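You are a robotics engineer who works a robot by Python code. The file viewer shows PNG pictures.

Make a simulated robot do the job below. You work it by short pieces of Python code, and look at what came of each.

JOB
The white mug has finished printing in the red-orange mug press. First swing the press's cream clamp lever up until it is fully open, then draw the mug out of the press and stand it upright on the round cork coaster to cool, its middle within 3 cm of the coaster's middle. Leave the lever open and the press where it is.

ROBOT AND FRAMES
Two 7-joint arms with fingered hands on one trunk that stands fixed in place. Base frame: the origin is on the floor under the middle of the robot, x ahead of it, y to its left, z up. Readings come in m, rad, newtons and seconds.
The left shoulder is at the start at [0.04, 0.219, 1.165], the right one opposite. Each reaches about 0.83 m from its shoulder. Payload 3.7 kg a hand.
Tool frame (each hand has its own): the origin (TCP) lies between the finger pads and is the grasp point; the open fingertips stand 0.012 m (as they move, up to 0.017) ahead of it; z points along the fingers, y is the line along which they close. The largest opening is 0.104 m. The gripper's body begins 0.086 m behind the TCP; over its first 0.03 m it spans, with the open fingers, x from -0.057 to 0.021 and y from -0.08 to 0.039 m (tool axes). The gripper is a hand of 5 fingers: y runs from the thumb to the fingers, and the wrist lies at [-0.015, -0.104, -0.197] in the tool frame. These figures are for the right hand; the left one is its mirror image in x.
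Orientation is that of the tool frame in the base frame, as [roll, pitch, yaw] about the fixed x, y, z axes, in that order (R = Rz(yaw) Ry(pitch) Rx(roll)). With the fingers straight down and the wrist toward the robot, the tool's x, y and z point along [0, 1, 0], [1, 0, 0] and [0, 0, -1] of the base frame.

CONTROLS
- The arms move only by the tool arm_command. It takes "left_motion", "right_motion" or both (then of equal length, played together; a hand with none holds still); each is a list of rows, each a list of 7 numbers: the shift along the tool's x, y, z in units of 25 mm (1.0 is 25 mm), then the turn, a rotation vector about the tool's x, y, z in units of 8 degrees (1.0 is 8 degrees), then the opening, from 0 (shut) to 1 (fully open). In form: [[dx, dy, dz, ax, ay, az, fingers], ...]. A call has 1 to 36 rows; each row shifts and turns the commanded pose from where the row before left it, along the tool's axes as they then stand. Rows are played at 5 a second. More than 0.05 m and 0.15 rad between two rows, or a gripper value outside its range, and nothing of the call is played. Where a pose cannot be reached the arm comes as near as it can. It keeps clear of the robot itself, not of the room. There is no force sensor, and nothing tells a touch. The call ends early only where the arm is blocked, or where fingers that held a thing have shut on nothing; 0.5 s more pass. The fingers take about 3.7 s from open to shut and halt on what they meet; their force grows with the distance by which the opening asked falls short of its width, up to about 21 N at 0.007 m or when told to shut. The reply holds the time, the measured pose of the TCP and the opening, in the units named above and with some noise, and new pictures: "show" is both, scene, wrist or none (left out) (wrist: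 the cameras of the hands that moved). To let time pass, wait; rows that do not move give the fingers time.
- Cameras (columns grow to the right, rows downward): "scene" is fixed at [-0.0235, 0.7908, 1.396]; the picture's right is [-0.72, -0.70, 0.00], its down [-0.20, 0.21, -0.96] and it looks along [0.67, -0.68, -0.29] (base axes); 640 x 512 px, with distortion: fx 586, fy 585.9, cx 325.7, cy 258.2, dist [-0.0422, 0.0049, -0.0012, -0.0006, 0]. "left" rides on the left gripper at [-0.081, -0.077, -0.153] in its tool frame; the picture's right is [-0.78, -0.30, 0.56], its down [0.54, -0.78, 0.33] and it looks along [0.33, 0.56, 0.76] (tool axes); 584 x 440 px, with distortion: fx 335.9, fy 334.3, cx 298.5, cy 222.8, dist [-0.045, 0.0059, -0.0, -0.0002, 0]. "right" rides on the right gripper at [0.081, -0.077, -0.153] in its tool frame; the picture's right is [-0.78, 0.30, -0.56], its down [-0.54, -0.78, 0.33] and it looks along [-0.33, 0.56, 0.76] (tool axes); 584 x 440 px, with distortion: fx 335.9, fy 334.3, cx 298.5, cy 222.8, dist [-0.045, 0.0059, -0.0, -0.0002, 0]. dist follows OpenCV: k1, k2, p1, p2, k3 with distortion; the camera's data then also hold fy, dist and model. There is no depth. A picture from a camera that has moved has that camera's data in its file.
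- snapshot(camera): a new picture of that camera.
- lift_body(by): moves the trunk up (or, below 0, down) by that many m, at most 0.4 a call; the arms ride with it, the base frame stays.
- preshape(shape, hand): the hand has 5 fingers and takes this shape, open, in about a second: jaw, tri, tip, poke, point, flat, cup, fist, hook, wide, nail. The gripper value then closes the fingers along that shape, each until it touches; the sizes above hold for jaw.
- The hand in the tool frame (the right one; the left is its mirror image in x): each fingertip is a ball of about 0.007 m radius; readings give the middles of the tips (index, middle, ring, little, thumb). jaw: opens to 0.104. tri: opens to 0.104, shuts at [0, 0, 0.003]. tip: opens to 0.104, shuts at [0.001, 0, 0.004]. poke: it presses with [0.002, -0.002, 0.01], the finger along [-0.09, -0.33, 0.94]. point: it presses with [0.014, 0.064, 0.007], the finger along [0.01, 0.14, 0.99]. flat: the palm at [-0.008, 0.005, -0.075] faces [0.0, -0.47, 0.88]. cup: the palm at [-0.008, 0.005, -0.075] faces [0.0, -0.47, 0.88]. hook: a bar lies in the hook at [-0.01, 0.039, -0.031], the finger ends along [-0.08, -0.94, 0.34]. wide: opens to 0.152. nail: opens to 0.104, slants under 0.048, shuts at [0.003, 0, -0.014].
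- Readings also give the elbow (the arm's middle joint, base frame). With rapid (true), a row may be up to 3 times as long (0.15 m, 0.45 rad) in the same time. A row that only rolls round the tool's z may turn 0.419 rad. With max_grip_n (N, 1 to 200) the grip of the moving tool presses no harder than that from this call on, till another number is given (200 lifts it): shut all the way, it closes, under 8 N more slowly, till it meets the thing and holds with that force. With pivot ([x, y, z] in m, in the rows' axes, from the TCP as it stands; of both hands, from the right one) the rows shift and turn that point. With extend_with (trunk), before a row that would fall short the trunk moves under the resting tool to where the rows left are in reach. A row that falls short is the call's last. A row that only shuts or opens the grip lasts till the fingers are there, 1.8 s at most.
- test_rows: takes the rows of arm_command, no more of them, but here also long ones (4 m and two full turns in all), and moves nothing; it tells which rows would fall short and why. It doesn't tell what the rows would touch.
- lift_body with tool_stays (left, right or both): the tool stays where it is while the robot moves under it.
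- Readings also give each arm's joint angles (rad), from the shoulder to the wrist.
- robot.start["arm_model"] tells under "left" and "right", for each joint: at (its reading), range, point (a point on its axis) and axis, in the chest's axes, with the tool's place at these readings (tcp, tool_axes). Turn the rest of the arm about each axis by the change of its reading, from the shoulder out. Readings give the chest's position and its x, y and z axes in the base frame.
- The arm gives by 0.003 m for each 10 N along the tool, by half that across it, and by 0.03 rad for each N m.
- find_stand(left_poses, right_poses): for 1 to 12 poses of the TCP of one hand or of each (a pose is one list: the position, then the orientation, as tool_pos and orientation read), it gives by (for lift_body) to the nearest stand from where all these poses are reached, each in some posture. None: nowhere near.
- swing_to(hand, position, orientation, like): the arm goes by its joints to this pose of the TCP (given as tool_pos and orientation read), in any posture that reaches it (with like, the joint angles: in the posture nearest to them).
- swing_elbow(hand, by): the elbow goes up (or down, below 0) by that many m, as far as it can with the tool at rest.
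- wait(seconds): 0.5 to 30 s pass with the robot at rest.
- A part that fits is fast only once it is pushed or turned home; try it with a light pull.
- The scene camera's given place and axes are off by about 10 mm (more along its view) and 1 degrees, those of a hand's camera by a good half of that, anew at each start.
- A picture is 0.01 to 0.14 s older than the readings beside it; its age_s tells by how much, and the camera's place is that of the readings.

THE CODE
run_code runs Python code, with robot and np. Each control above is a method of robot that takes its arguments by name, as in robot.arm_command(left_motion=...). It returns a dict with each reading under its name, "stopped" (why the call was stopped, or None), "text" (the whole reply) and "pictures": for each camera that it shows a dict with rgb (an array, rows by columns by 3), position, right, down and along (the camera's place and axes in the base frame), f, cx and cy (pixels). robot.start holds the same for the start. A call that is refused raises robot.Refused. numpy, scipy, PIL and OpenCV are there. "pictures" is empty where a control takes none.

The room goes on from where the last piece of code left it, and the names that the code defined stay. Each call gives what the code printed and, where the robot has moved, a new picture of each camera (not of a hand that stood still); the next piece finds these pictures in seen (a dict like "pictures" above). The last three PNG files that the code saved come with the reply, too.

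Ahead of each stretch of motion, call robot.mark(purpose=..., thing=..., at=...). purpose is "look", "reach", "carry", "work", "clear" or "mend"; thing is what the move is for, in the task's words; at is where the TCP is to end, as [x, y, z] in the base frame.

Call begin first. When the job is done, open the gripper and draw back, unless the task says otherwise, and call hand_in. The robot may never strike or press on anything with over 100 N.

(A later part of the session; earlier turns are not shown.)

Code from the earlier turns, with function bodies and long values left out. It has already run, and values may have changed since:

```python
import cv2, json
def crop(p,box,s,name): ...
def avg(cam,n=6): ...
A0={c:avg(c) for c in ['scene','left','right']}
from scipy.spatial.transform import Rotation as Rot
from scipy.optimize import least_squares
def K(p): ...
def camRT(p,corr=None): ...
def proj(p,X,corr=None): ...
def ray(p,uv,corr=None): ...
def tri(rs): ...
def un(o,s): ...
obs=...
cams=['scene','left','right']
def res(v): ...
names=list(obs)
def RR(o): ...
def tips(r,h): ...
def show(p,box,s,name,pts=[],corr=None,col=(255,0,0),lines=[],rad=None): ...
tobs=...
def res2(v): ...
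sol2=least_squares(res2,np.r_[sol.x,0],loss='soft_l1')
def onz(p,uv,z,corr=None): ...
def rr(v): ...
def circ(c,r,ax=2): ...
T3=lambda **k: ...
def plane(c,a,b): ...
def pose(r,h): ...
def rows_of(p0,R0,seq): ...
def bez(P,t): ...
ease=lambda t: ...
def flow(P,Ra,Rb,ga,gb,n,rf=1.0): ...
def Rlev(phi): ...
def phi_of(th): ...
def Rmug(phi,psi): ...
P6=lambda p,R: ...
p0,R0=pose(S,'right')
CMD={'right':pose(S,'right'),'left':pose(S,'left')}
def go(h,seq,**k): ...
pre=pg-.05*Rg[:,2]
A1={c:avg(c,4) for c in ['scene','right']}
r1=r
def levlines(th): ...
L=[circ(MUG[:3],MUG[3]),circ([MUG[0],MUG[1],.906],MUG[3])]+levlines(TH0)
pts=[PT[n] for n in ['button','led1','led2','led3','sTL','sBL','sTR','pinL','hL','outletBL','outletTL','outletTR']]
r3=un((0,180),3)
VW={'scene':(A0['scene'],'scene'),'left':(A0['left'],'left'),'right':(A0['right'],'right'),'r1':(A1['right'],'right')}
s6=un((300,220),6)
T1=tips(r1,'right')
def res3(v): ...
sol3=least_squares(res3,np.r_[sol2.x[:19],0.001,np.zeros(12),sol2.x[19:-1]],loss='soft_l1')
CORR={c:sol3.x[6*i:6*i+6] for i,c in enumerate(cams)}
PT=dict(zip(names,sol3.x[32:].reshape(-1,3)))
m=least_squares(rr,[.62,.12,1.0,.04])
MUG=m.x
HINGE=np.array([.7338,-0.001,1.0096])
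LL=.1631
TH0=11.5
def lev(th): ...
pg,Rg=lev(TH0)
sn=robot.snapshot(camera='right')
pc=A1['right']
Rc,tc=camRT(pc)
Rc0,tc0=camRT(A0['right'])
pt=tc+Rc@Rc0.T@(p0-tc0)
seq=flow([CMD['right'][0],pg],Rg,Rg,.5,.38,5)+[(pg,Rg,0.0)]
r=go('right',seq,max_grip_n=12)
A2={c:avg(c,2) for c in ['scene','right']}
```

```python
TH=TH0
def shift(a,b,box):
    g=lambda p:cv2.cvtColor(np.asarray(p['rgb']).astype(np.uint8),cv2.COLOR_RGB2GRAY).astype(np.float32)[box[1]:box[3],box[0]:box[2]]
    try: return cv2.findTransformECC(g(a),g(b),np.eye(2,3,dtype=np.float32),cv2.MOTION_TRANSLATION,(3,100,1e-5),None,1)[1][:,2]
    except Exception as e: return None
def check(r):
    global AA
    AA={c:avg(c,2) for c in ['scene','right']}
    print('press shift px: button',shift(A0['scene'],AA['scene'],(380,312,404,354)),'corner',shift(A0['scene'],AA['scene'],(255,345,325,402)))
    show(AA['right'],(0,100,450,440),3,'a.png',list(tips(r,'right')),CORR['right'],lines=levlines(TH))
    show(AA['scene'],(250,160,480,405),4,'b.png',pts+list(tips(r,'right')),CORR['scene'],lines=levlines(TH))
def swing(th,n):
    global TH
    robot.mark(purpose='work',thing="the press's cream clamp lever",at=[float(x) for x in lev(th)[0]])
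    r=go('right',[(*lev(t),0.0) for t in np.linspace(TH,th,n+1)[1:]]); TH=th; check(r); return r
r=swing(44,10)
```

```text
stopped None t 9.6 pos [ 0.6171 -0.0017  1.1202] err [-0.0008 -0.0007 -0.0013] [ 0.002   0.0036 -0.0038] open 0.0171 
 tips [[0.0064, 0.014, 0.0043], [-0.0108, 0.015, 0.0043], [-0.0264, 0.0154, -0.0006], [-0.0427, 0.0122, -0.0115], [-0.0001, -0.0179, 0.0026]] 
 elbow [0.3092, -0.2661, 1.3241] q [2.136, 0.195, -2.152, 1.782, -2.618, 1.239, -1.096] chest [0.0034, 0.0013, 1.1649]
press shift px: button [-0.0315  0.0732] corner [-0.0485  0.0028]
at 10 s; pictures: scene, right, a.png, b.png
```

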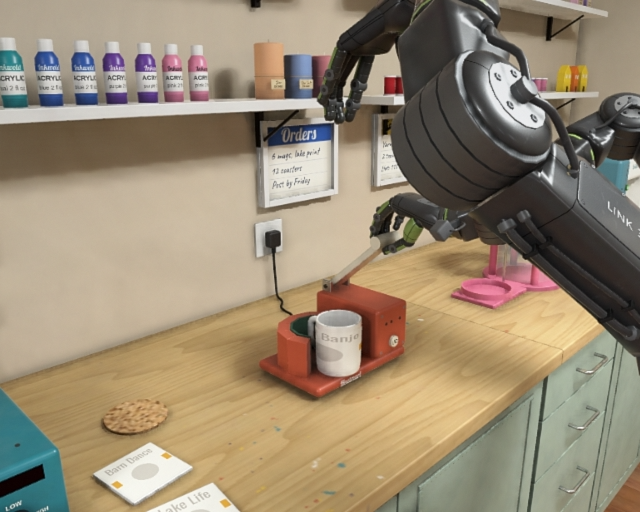

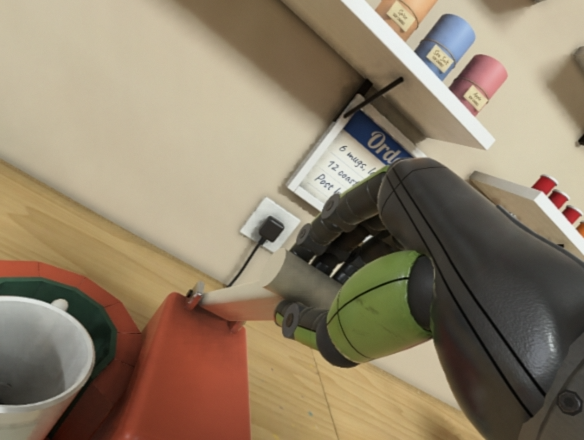

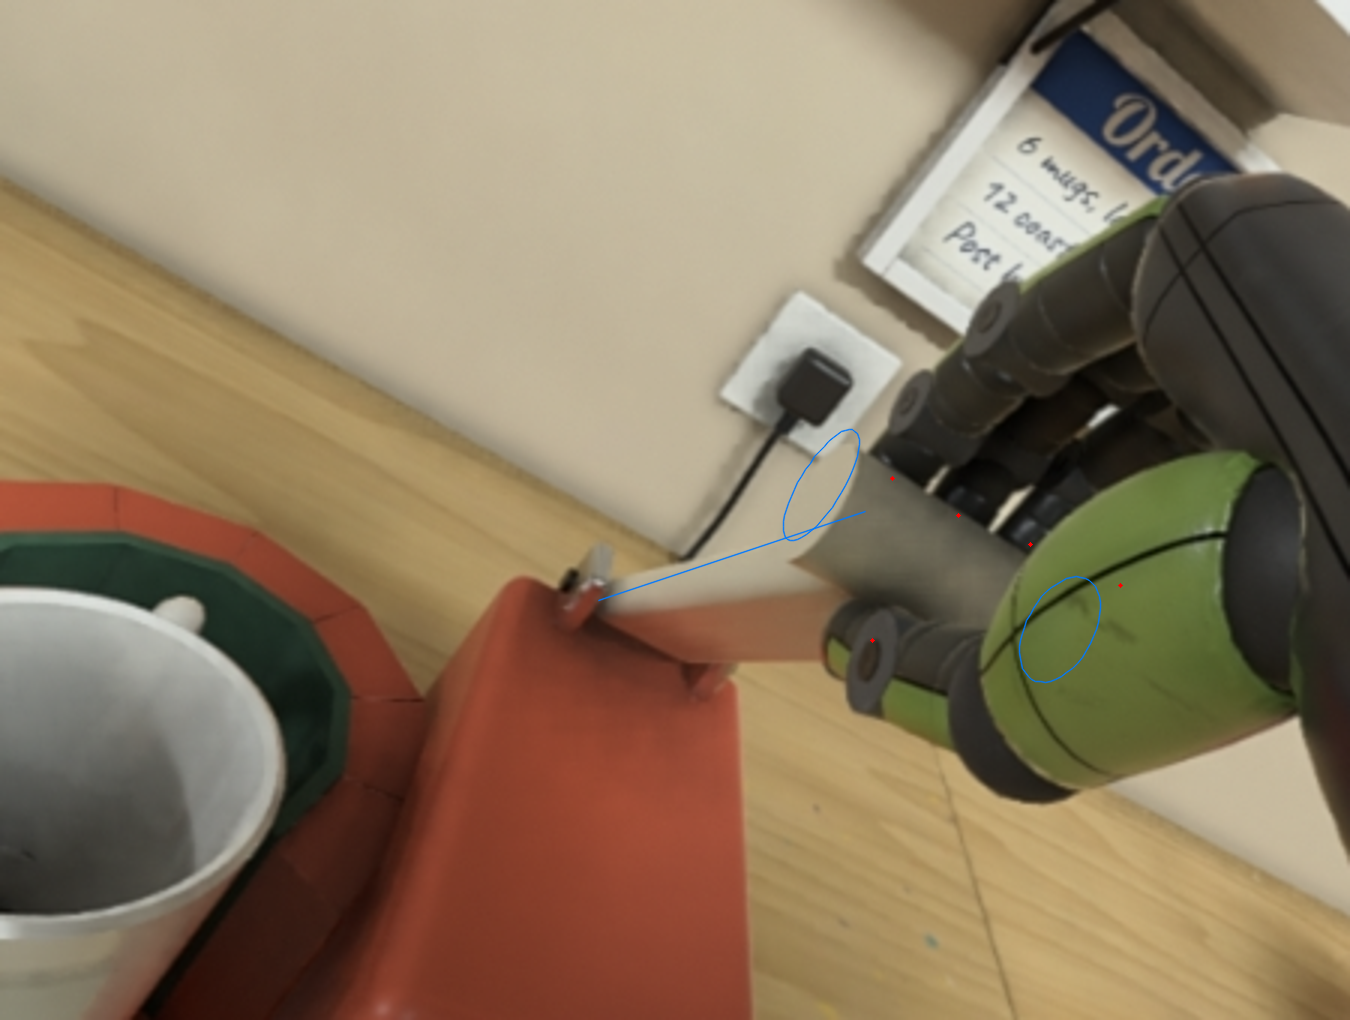

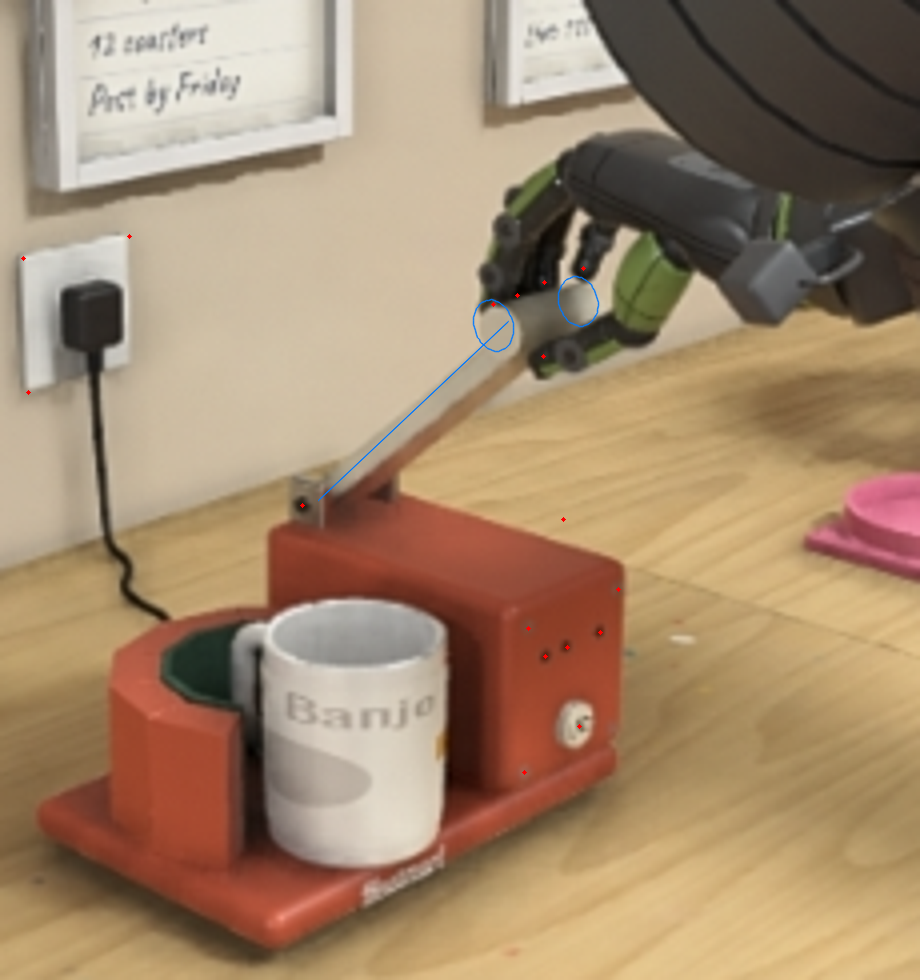

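```python
def step(th,n=2):
    global TH
    r=robot.arm_command(right_motion=rows_of(*CMD['right'],[(*lev(t),0.0) for t in np.linspace(TH,th,n+1)[1:]]),show='scene')
    CMD['right']=lev(th); TH=th; p,R=pose(r,'right'); e=R.T@(p-lev(th)[0]); w=Rot.from_matrix(lev(th)[1].T@R).as_rotvec()
    s=shift(A0['scene'],r['pictures']['scene'],(380,312,404,354)); ft=np.array(r['right_fingertips'])
    print(th,r['stopped'],'e',e,'w',w,'thumb',ft[4],'idx',ft[0],'open',r['right_opening'],'shift',s)
    hit=r['stopped'] is not None or s is None or np.linalg.norm(s)>.5 or e[1]<-.0035 or ft[4,1]<-.0205 or abs(w[0])>.015 or r['right_opening']<.012
    return r,hit
robot.mark(purpose='work',thing="the press's cream clamp lever",at=[float(x) for x in lev(80)[0]])
for th in [50,56,62,68,74,80]:
    r,hit=step(th)
    if hit: break
check(r)
```

```text
50 None e [ 0.0008 -0.0005 -0.0005] w [-0.0014 -0.0057 -0.0026] thumb [-0.0001 -0.0179  0.0026] idx [0.0064 0.014  0.0043] open 0.017 shift [-0.0224  0.0433]
56 None e [0.0003 0.0002 0.001 ] w [-0.0017  0.0034 -0.0027] thumb [-0.0001 -0.0179  0.0026] idx [0.006  0.0132 0.0037] open 0.0171 shift [ 0.0081 -0.0143]
62 None e [-0.0005 -0.0019  0.0017] w [ 0.0039 -0.0043 -0.0008] thumb [ 0.0003 -0.0199  0.0037] idx [0.0061 0.0114 0.0029] open 0.0162 shift [-0.6557 -1.8922]
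press shift px: button [-0.6645 -1.8966] corner [-0.4326 -0.6426]
at 12 s; pictures: scene, right, a.png, b.png
```

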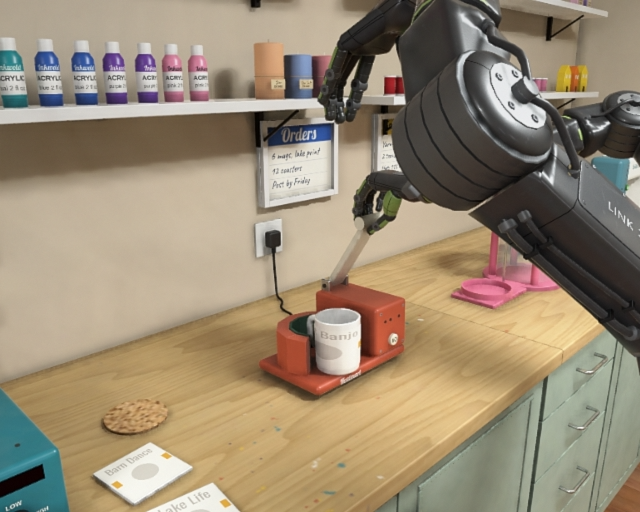

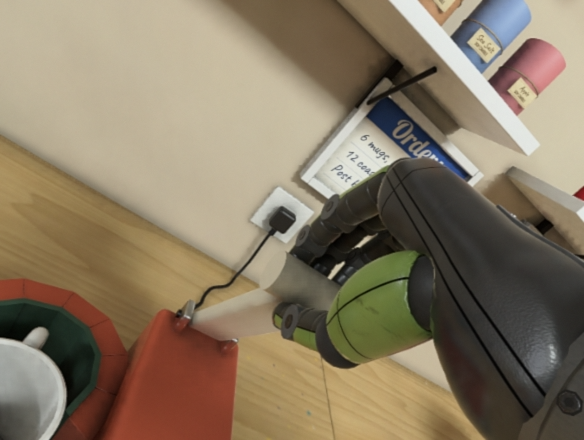

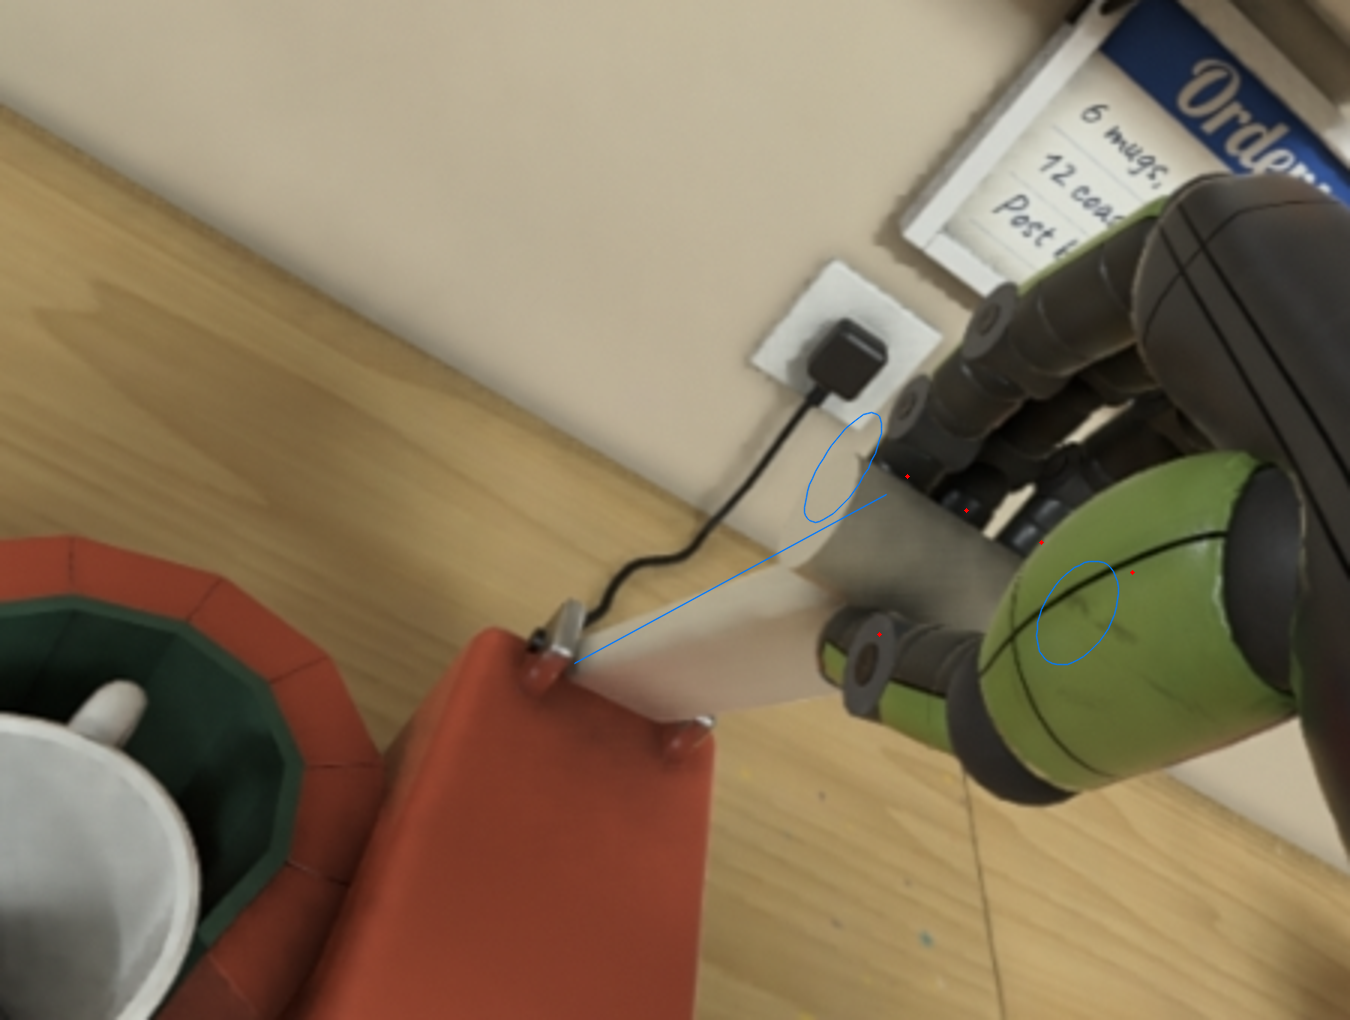

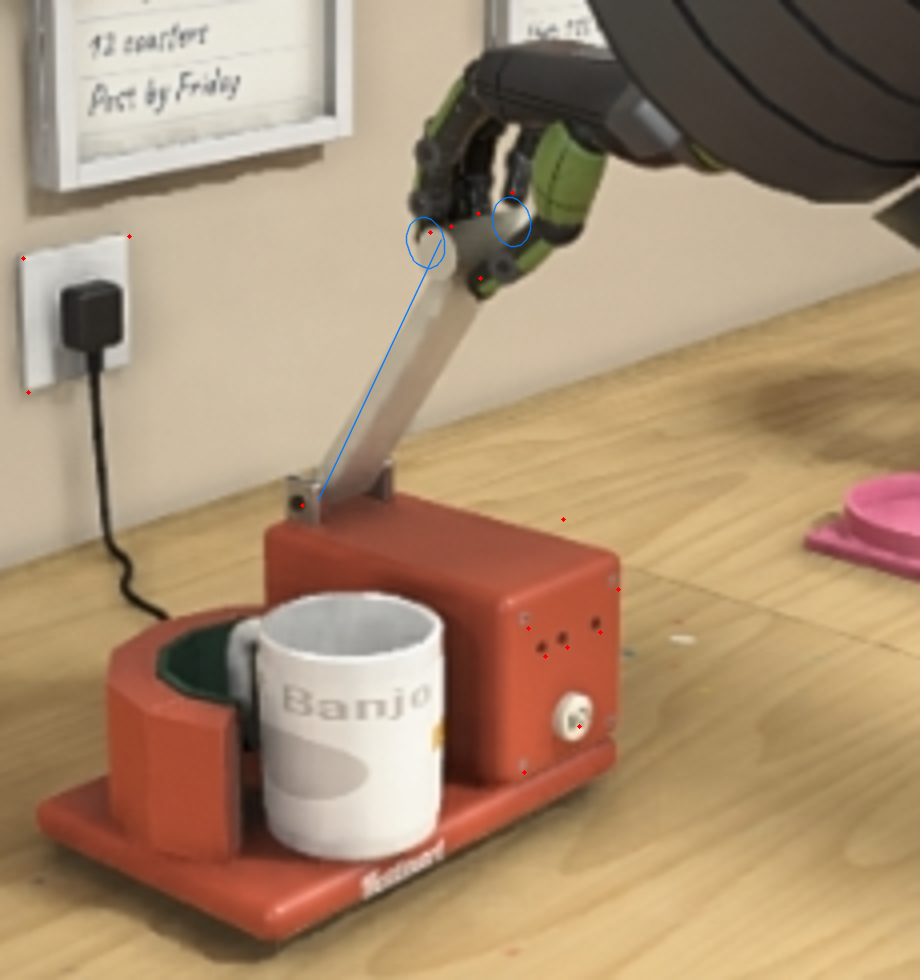

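```python
pe,Re=CMD['right']
robot.mark(purpose='clear',thing="the press's cream clamp lever",at=[float(x) for x in pe])
r=go('right',[(pe,Re,g) for g in [.2,.27,.34,.41,.48,.55]])
TH=57.5; check(r)
```

```text
stopped None t 14.8 pos [ 0.658  -0.0008  1.1535] err [-0.0004  0.0002  0.0015] [-0.0021 -0.0021 -0.0005] open 0.056 
 tips [[0.0065, 0.0357, 0.0031], [-0.0114, 0.0363, 0.003], [-0.0269, 0.0359, 0.0001], [-0.0414, 0.0381, -0.012], [0.0007, -0.0372, 0.003]] 
 elbow [0.3105, -0.2602, 1.3287] q [2.147, 0.185, -2.075, 1.51, -2.327, 1.033, -1.415] chest [0.0031, 0.0018, 1.1653]
press shift px: button [ 0.0121 -0.0098] corner [-0.0213 -0.0489]
at 15 s; pictures: scene, right, a.png, b.png
```

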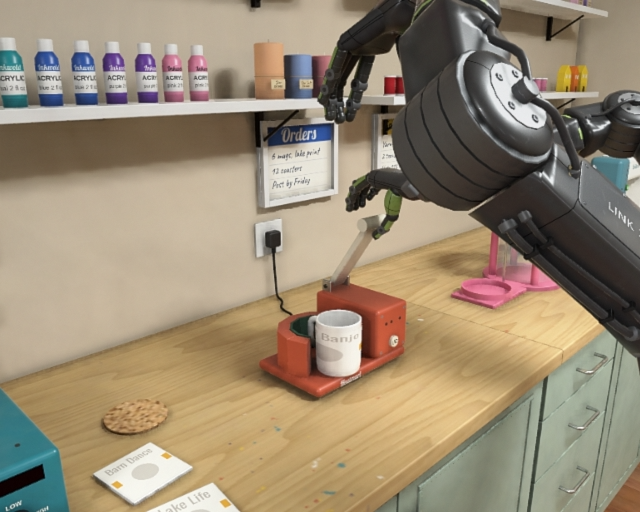

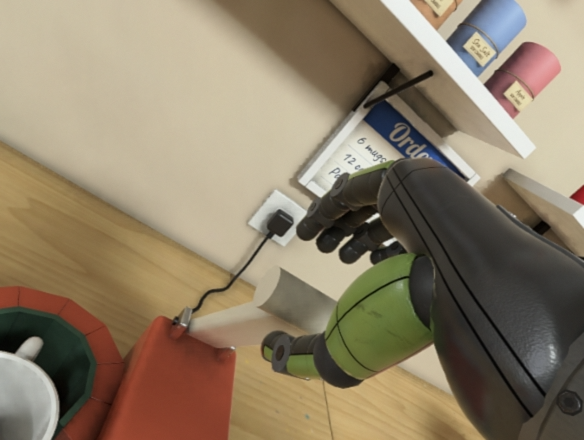

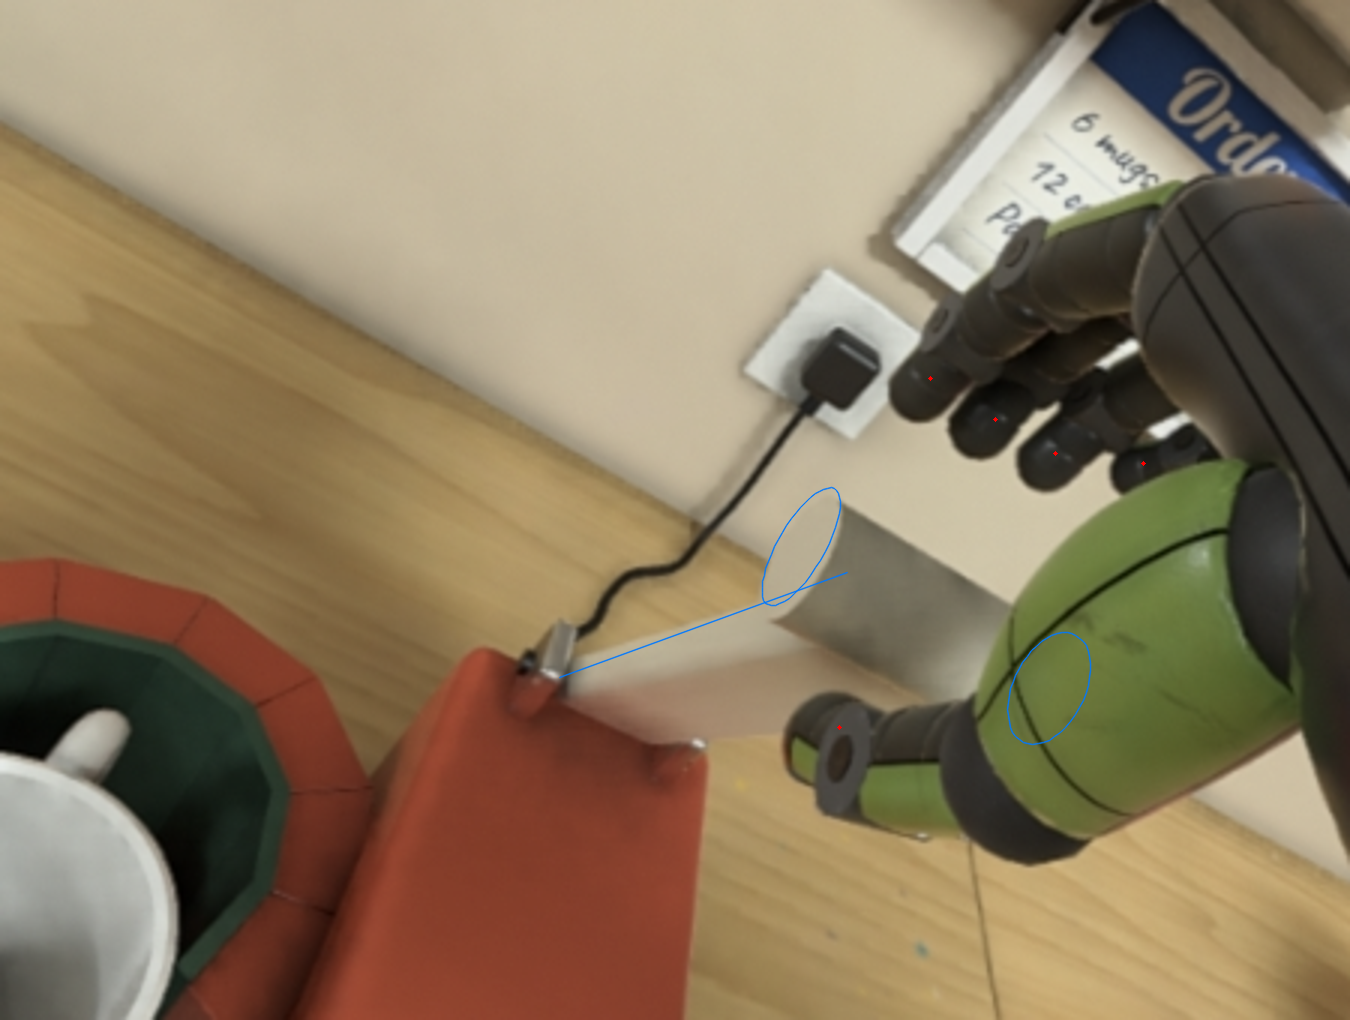

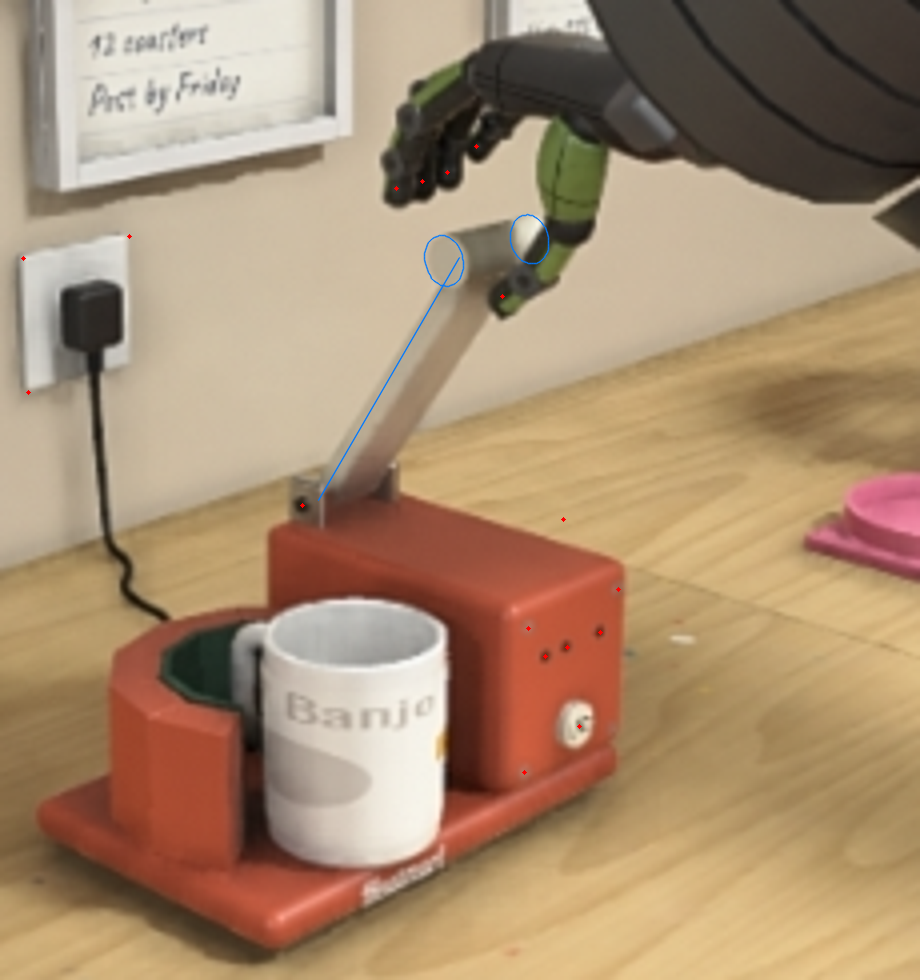

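```python
AOPEN=AA
print('mug shift',shift(A0['scene'],AA['scene'],(318,322,362,378)))
rest=np.array([.47,-.24,1.22]); Rrest=Rot.from_euler('z',0,degrees=True).as_matrix()@Rlev(60)
seqR=flow([pe,pe-.10*Re[:,2],rest+[.06,.12,.03],rest],Re,Rrest,.55,.8,12)
print(robot.test_rows(right_motion=rows_of(*CMD['right'],seqR))['text'])
COA=np.array([*PT['coaster'][:2],.886])
pl,Rl=CMD['left']
for phi in [30,35,40,45]:
  for psi2 in [0,-10]:
    Rm=Rmug(phi,4); pm=np.array([MUG[0]+.002,MUG[1]+.001,.984]); prem=pm-.085*Rm[:,2]
    Rc_=Rmug(phi,psi2); pc_=np.array([COA[0]+.002,COA[1],.964]); up=pm+[-.05,0,.09]
    seq=flow([pl,pl+[.02,-.03,-.08],prem-.07*Rm[:,2],prem],Rl,Rm,1,.95,18)+flow([prem,pm],Rm,Rm,1,1,3)
    rows=rows_of(pl,Rl,seq)
    def longrow(a,Ra,b,Rb): return [*map(float,Ra.T@(b-a)/.025),*map(float,np.degrees(Rot.from_matrix(Ra.T@Rb).as_rotvec())/8),.5]
    rows+=[longrow(pm,Rm,up,Rm),longrow(up,Rm,pc_+[0,0,.05],Rc_),longrow(pc_+[0,0,.05],Rc_,pc_-[0,0,.004],Rc_)]
    print(phi,psi2,robot.test_rows(left_motion=rows)['text'].split('\n')[0])
```

```text
mug shift [ 0.0832 -0.0294]
every row is in reach
right fingertips at the last pose, as now bent (base frame): [[0.502, -0.234, 1.234], [0.502, -0.251, 1.236], [0.501, -0.267, 1.238], [0.496, -0.282, 1.25], [0.439, -0.24, 1.199]]
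Traceback (most recent call last):
  File "code15", line 14, in <module>
    rows=rows_of(pl,Rl,seq)
  File "code7", line 18, in rows_of
    assert np.linalg.norm(d)<.05 and np.linalg.norm(w)<.15,(d,w)
           ^^^^^^^^^^^^^^^^^^^^^^^^^^^^^^^^^^^^^^^^^^^^^^^
AssertionError: (array([-0.0046, -0.0076,  0.0368]), array([-0.0716, -0.0667, -0.1239]))
at 15 s; pictures: scene
```

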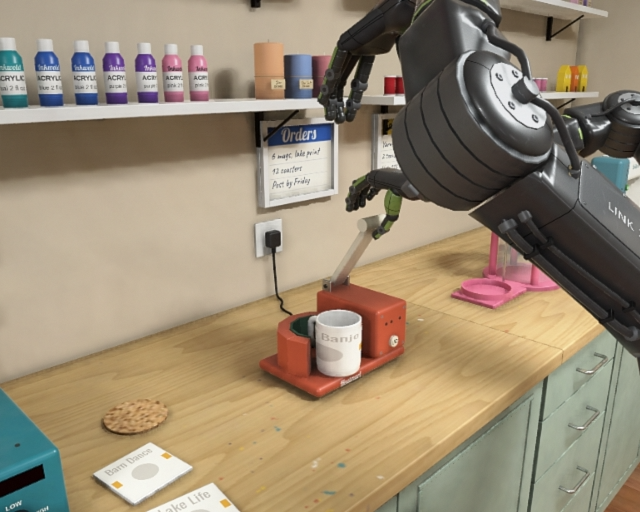

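```python
robot.mark(purpose='clear',thing="the press's cream clamp lever",at=[float(x) for x in rest])
r=go('right',seqR)
def longrow(a,Ra,b,Rb): return [*map(float,Ra.T@(b-a)/.025),*map(float,np.degrees(Rot.from_matrix(Ra.T@Rb).as_rotvec())/8),.5]
for phi in [25,30,35,40,45]:
  for psi2 in [4,-10]:
    Rm=Rmug(phi,4); pm=np.array([MUG[0]+.002,MUG[1]+.001,.984]); prem=pm-.085*Rm[:,2]
    Rc_=Rmug(phi,psi2); pc_=np.array([COA[0]+.002,COA[1],.964]); up=pm+[-.05,0,.09]
    seq=flow([pl,pl+[.02,-.03,-.08],prem-.07*Rm[:,2],prem],Rl,Rm,1,.95,22)+flow([prem,pm],Rm,Rm,1,1,3)
    rows=rows_of(pl,Rl,seq)
    rows+=[longrow(pm,Rm,up,Rm),longrow(up,Rm,pc_+[0,0,.05],Rc_),longrow(pc_+[0,0,.05],Rc_,pc_-[0,0,.004],Rc_)]
    print(phi,psi2,robot.test_rows(left_motion=rows)['text'].split('\n')[0])
```

```text
stopped None t 17.9 pos [ 0.4708 -0.2405  1.2203] err [ 0.0008 -0.0005  0.0003] [ 0.      0.0048 -0.0044] open 0.0811 
 tips [[0.0064, 0.0483, 0.0037], [-0.011, 0.0498, 0.0028], [-0.0279, 0.0494, -0.0003], [-0.0422, 0.0472, -0.0147], [0.0, -0.05, 0.0028]] 
 elbow [0.1239, -0.5034, 1.291] q [2.595, 1.14, -2.03, 2.257, -2.019, 1.164, -1.918] chest [0.001, -0.0011, 1.166]
25 4 every row is in reach
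25 -10 every row is in reach
30 4 every row is in reach
30 -10 every row is in reach
35 4 every row is in reach
35 -10 every row is in reach
40 4 every row is in reach
40 -10 every row is in reach
45 4 every row is in reach
45 -10 every row is in reach
at 18 s; pictures: scene, right
```

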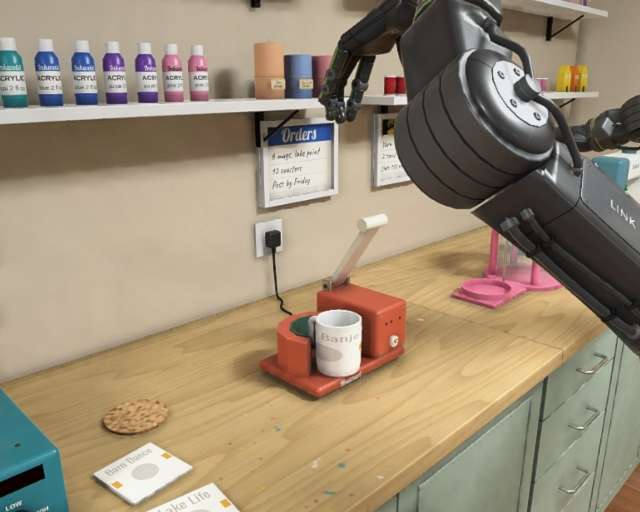

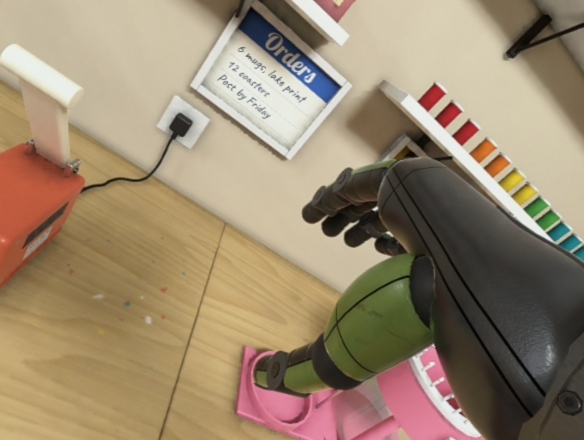

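```python
ALEV=avg('scene',3)
PHI=33; Rm=Rmug(PHI,2); pm=np.array([MUG[0]+.002,MUG[1]+.001,.983]); prem=pm-.07*Rm[:,2]
seq=flow([pl,pl+[.02,-.03,-.08],prem-.07*Rm[:,2],prem],Rl,Rm,1,.95,21)
print(robot.test_rows(left_motion=rows_of(pl,Rl,seq))['text'])
robot.mark(purpose='reach',thing="the white mug",at=[float(x) for x in pm])
r=go('left',seq)
A3={c:avg(c,3) for c in ['scene','left']}
L=[circ(MUG[:3],MUG[3]),circ([MUG[0],MUG[1],.906],MUG[3])]
goal=list(pm+np.array(r['left_fingertips'])@Rm.T)
show(A3['left'],(184,100,584,440),3,'a.png',pts+list(tips(r,'left'))+goal,CORR['left'],lines=L)
show(A3['scene'],(250,200,500,410),5,'b.png',list(tips(r,'left'))+goal,CORR['scene'],lines=L,rad=.007)
```

```text
every row is in reach
left fingertips at the last pose, as now bent (base frame): [[0.565, 0.162, 1.025], [0.556, 0.163, 1.01], [0.543, 0.164, 0.998], [0.519, 0.16, 0.996], [0.564, 0.045, 1.021]]
stopped None t 23.0 pos [0.5606 0.1039 1.0221] err [-0.0014 -0.0007  0.001 ] [0.0005 0.0028 0.004 ] open 0.0964 
 tips [[-0.0062, 0.0561, 0.0046], [0.0109, 0.0572, 0.0041], [0.0268, 0.0583, -0.0005], [0.0427, 0.0565, -0.0175], [-0.0002, -0.0568, 0.0018]] 
 elbow [0.3424, 0.2511, 1.2593] q [1.899, 0.148, -2.101, 1.773, -2.138, 1.841, 0.403] chest [0.0022, -0.0011, 1.1651]
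at 23 s; pictures: scene, left, a.png, b.png
```

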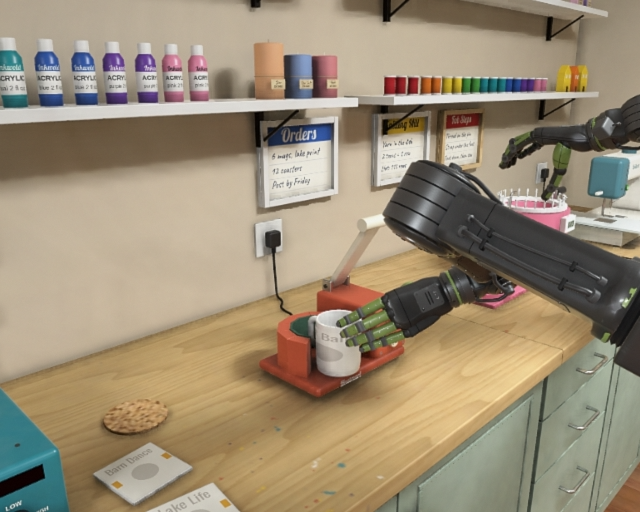

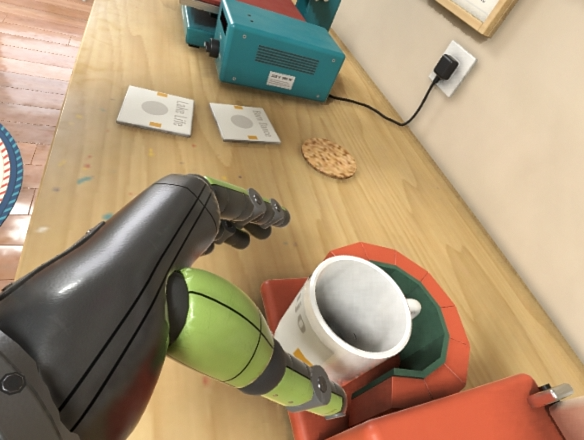

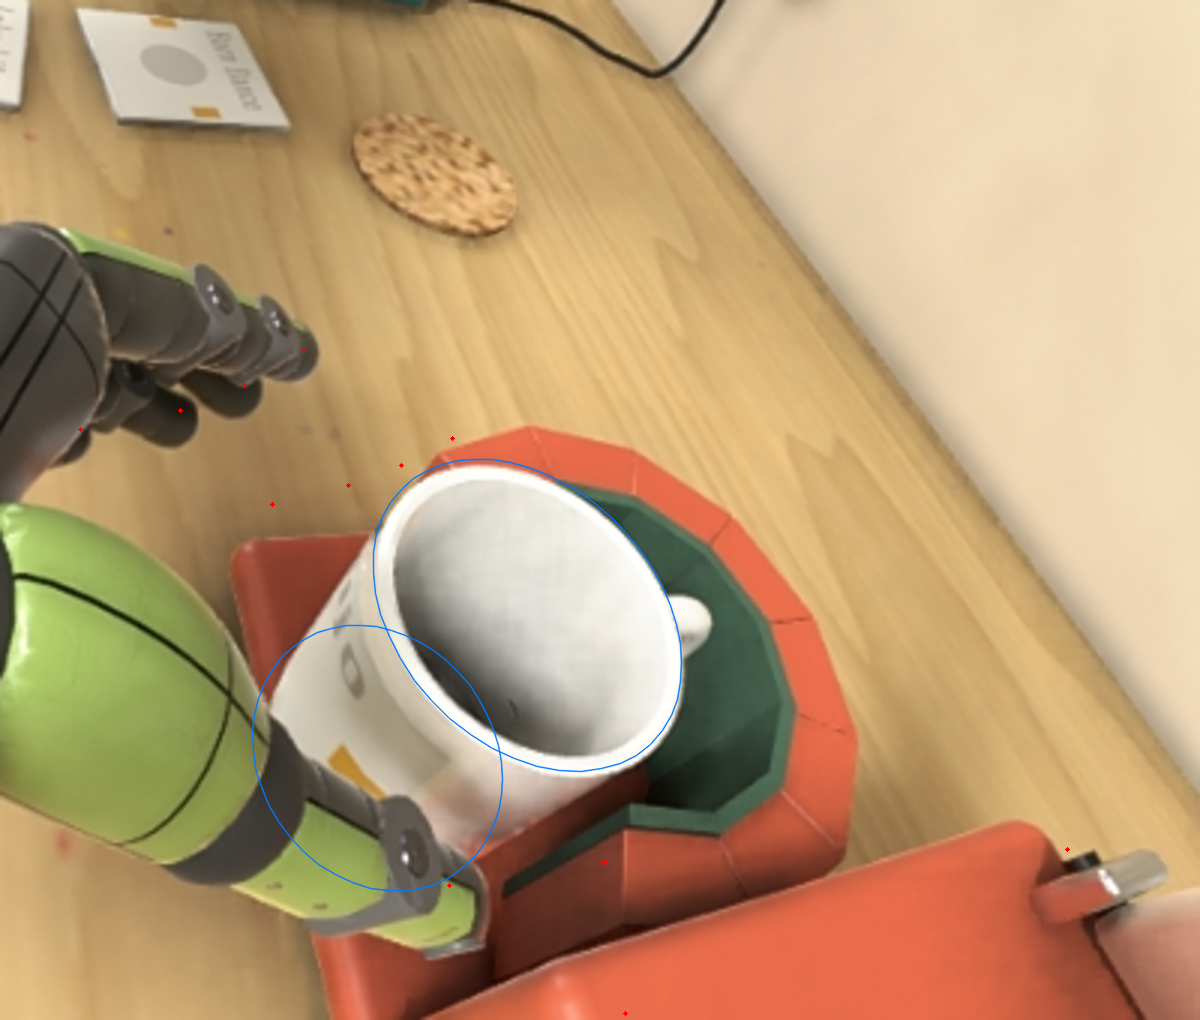

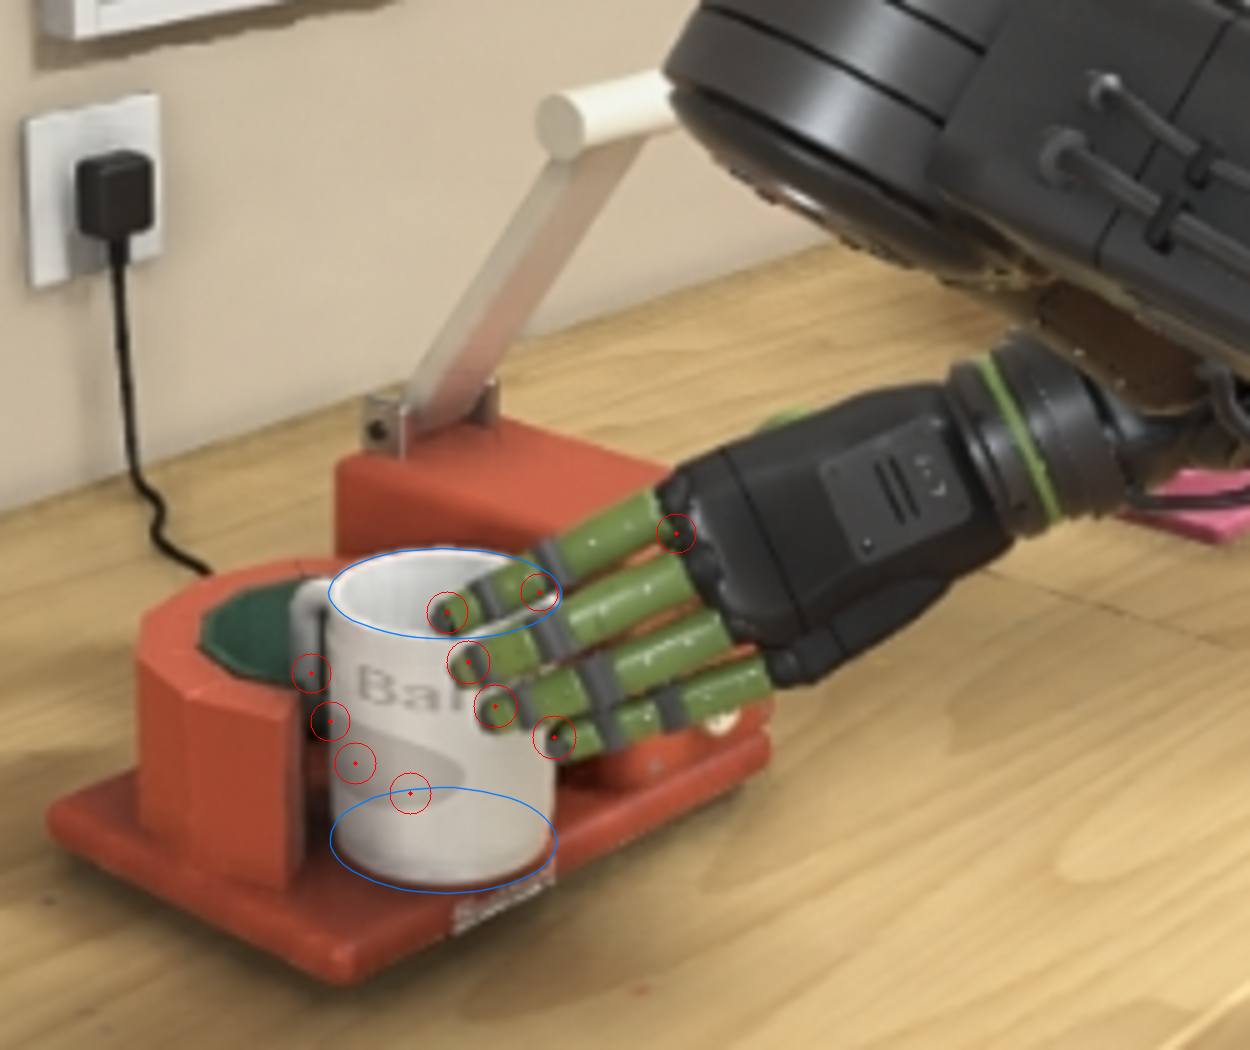

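```python
pm=np.array([MUG[0]+.0035,MUG[1]+.001,.982])
robot.mark(purpose='reach',thing="the white mug",at=[float(x) for x in pm])
r=go('left',flow([prem,pm],Rm,Rm,.95,.95,7)+[(pm,Rm,0.93),(pm,Rm,0.0)],max_grip_n=18)
A4={c:avg(c,3) for c in ['scene','left']}; r4=r
show(A4['left'],(130,100,530,440),3,'a.png',list(tips(r,'left')),CORR['left'],lines=L)
show(A4['scene'],(250,200,500,410),5,'b.png',list(tips(r,'left')),CORR['scene'],lines=L,rad=.007)
print(tips(r,'left')-MUG[:3])
```

```text
stopped None t 26.5 pos [0.6211 0.1069 0.9829] err [-0.0011  0.0003  0.0009] [0.0007 0.0008 0.0034] open 0.0729 
 tips [[-0.0056, 0.0428, 0.0039], [0.0108, 0.0432, 0.0043], [0.0278, 0.0404, -0.0002], [0.0425, 0.0359, -0.0102], [-0.0002, -0.0428, 0.0034]] 
 elbow [0.3522, 0.2336, 1.2222] q [1.792, 0.096, -2.166, 1.503, -2.227, 1.684, 0.304] chest [0.0024, -0.0011, 1.1651]
[[ 0.0073  0.0442 -0.0151]
 [-0.0013  0.0444 -0.0291]
 [-0.0142  0.0412 -0.0409]
 [-0.0305  0.0362 -0.0478]
 [ 0.0067 -0.0414 -0.0196]]
at 27 s; pictures: scene, left, a.png, b.png
```

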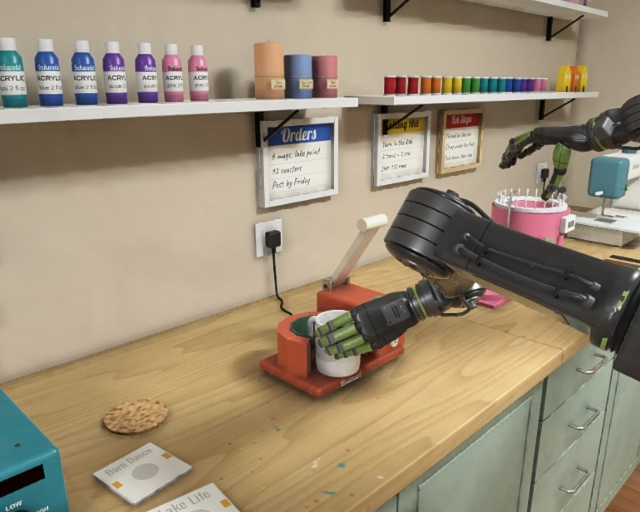

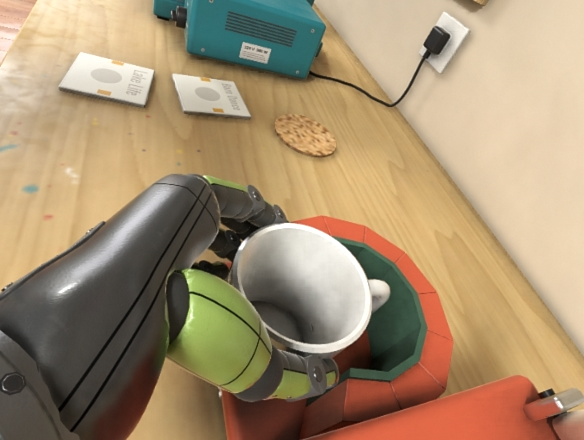

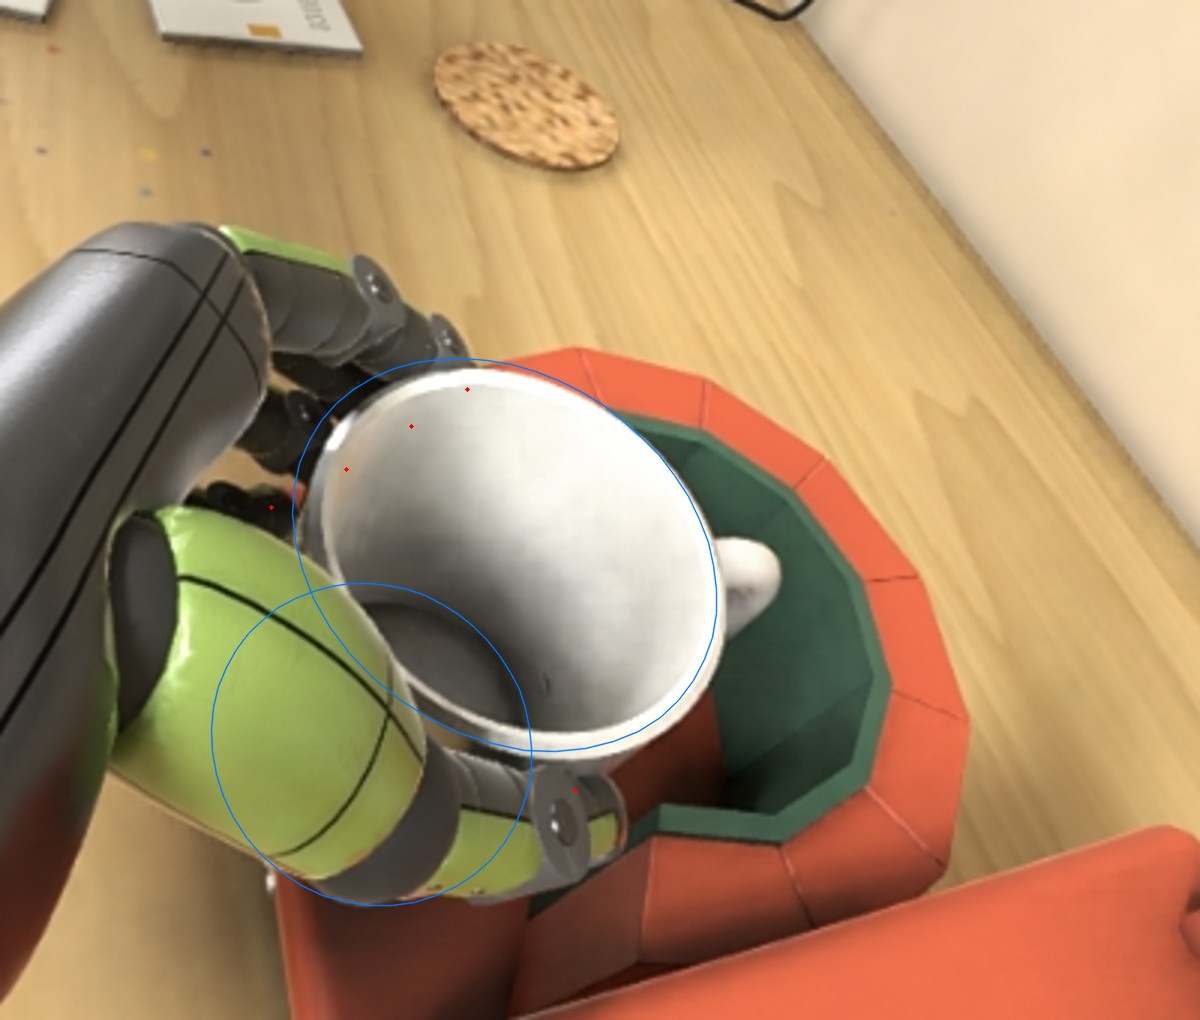

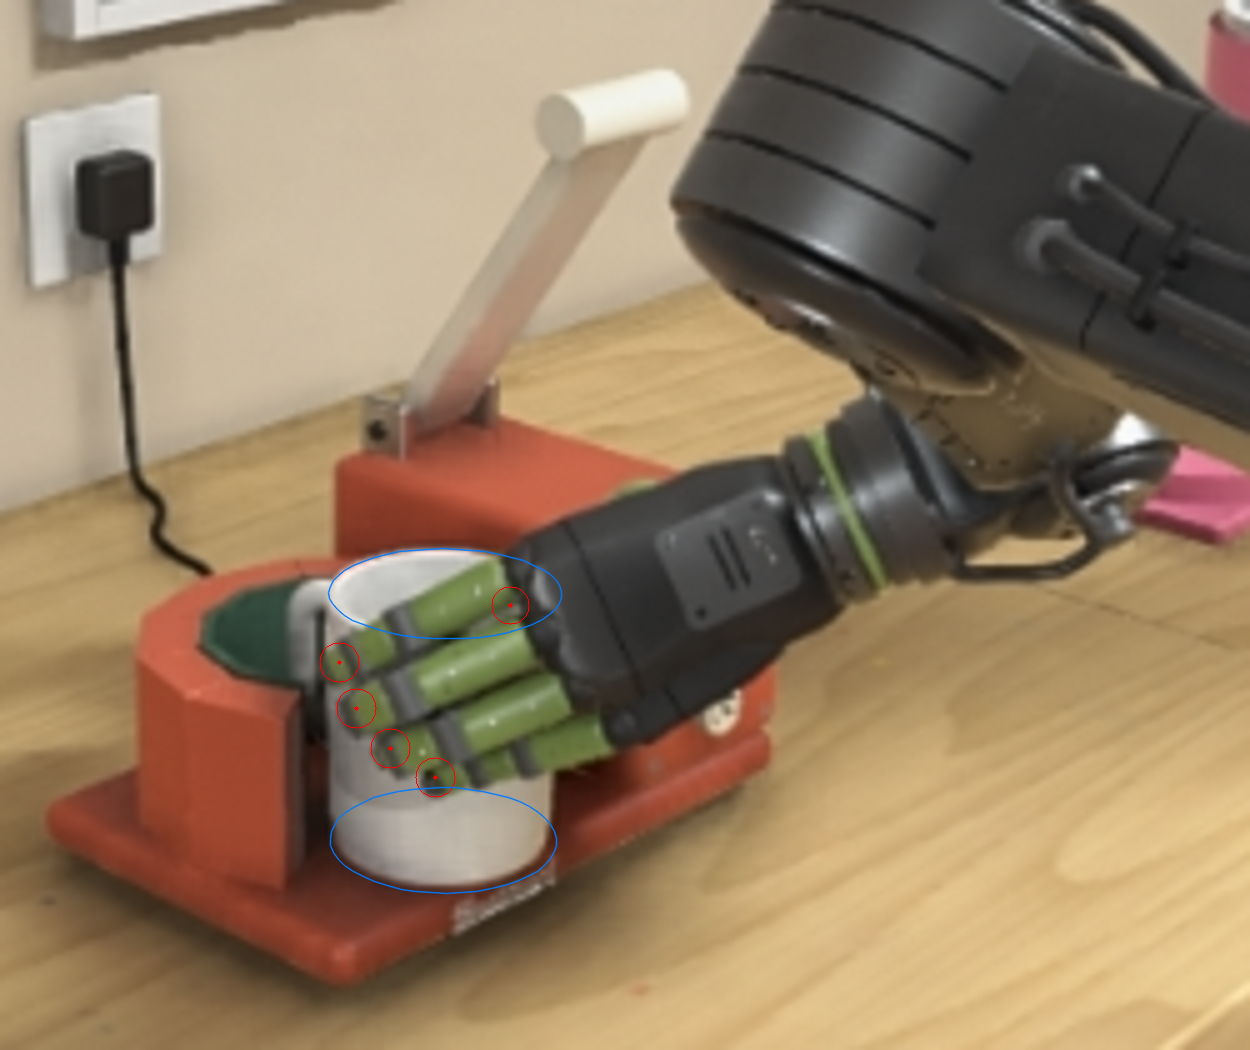

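```python
up=pm+np.array([-.06,.005,.075])
robot.mark(purpose='carry',thing="the white mug",at=[float(x) for x in up])
r=go('left',flow([pm,pm+[-.008,0,.018],pm+[-.055,0,.025],up],Rm,Rm,0,0,10))
A5={c:avg(c,3) for c in ['scene','left']}; r5=r
d=up-pm+[.0015,0,0]
L5=[circ(MUG[:3]+d,MUG[3]),circ(np.array([MUG[0],MUG[1],.906])+d,MUG[3]),circ([*PT['coaster'][:2],.885],.0475)]
show(A5['left'],(130,80,530,440),3,'a.png',list(tips(r,'left')),CORR['left'],lines=L5)
show(A5['scene'],(250,200,500,410),5,'b.png',list(tips(r,'left')),CORR['scene'],lines=L5,rad=.007)
show(A5['scene'],(90,385,180,445),10,'c.png',[],CORR['scene'],lines=L5)
print(shift(A0['scene'],A5['scene'],(255,350,310,402)))
```

```text
stopped None t 28.8 pos [0.5614 0.1109 1.0571] err [-0.0008 -0.0007  0.0001] [-0.0005  0.0038  0.004 ] open 0.071 
 tips [[-0.0056, 0.0428, 0.0039], [0.0119, 0.0435, 0.0037], [0.0278, 0.0414, 0.0], [0.0427, 0.0372, -0.0107], [-0.0002, -0.0428, 0.0034]] 
 elbow [0.3343, 0.2614, 1.2771] q [1.97, 0.192, -2.061, 1.799, -2.105, 1.854, 0.34] chest [0.0025, -0.0008, 1.1651]
[-0.319   0.9731]
at 29 s; pictures: scene, left, a.png, b.png, c.png
```

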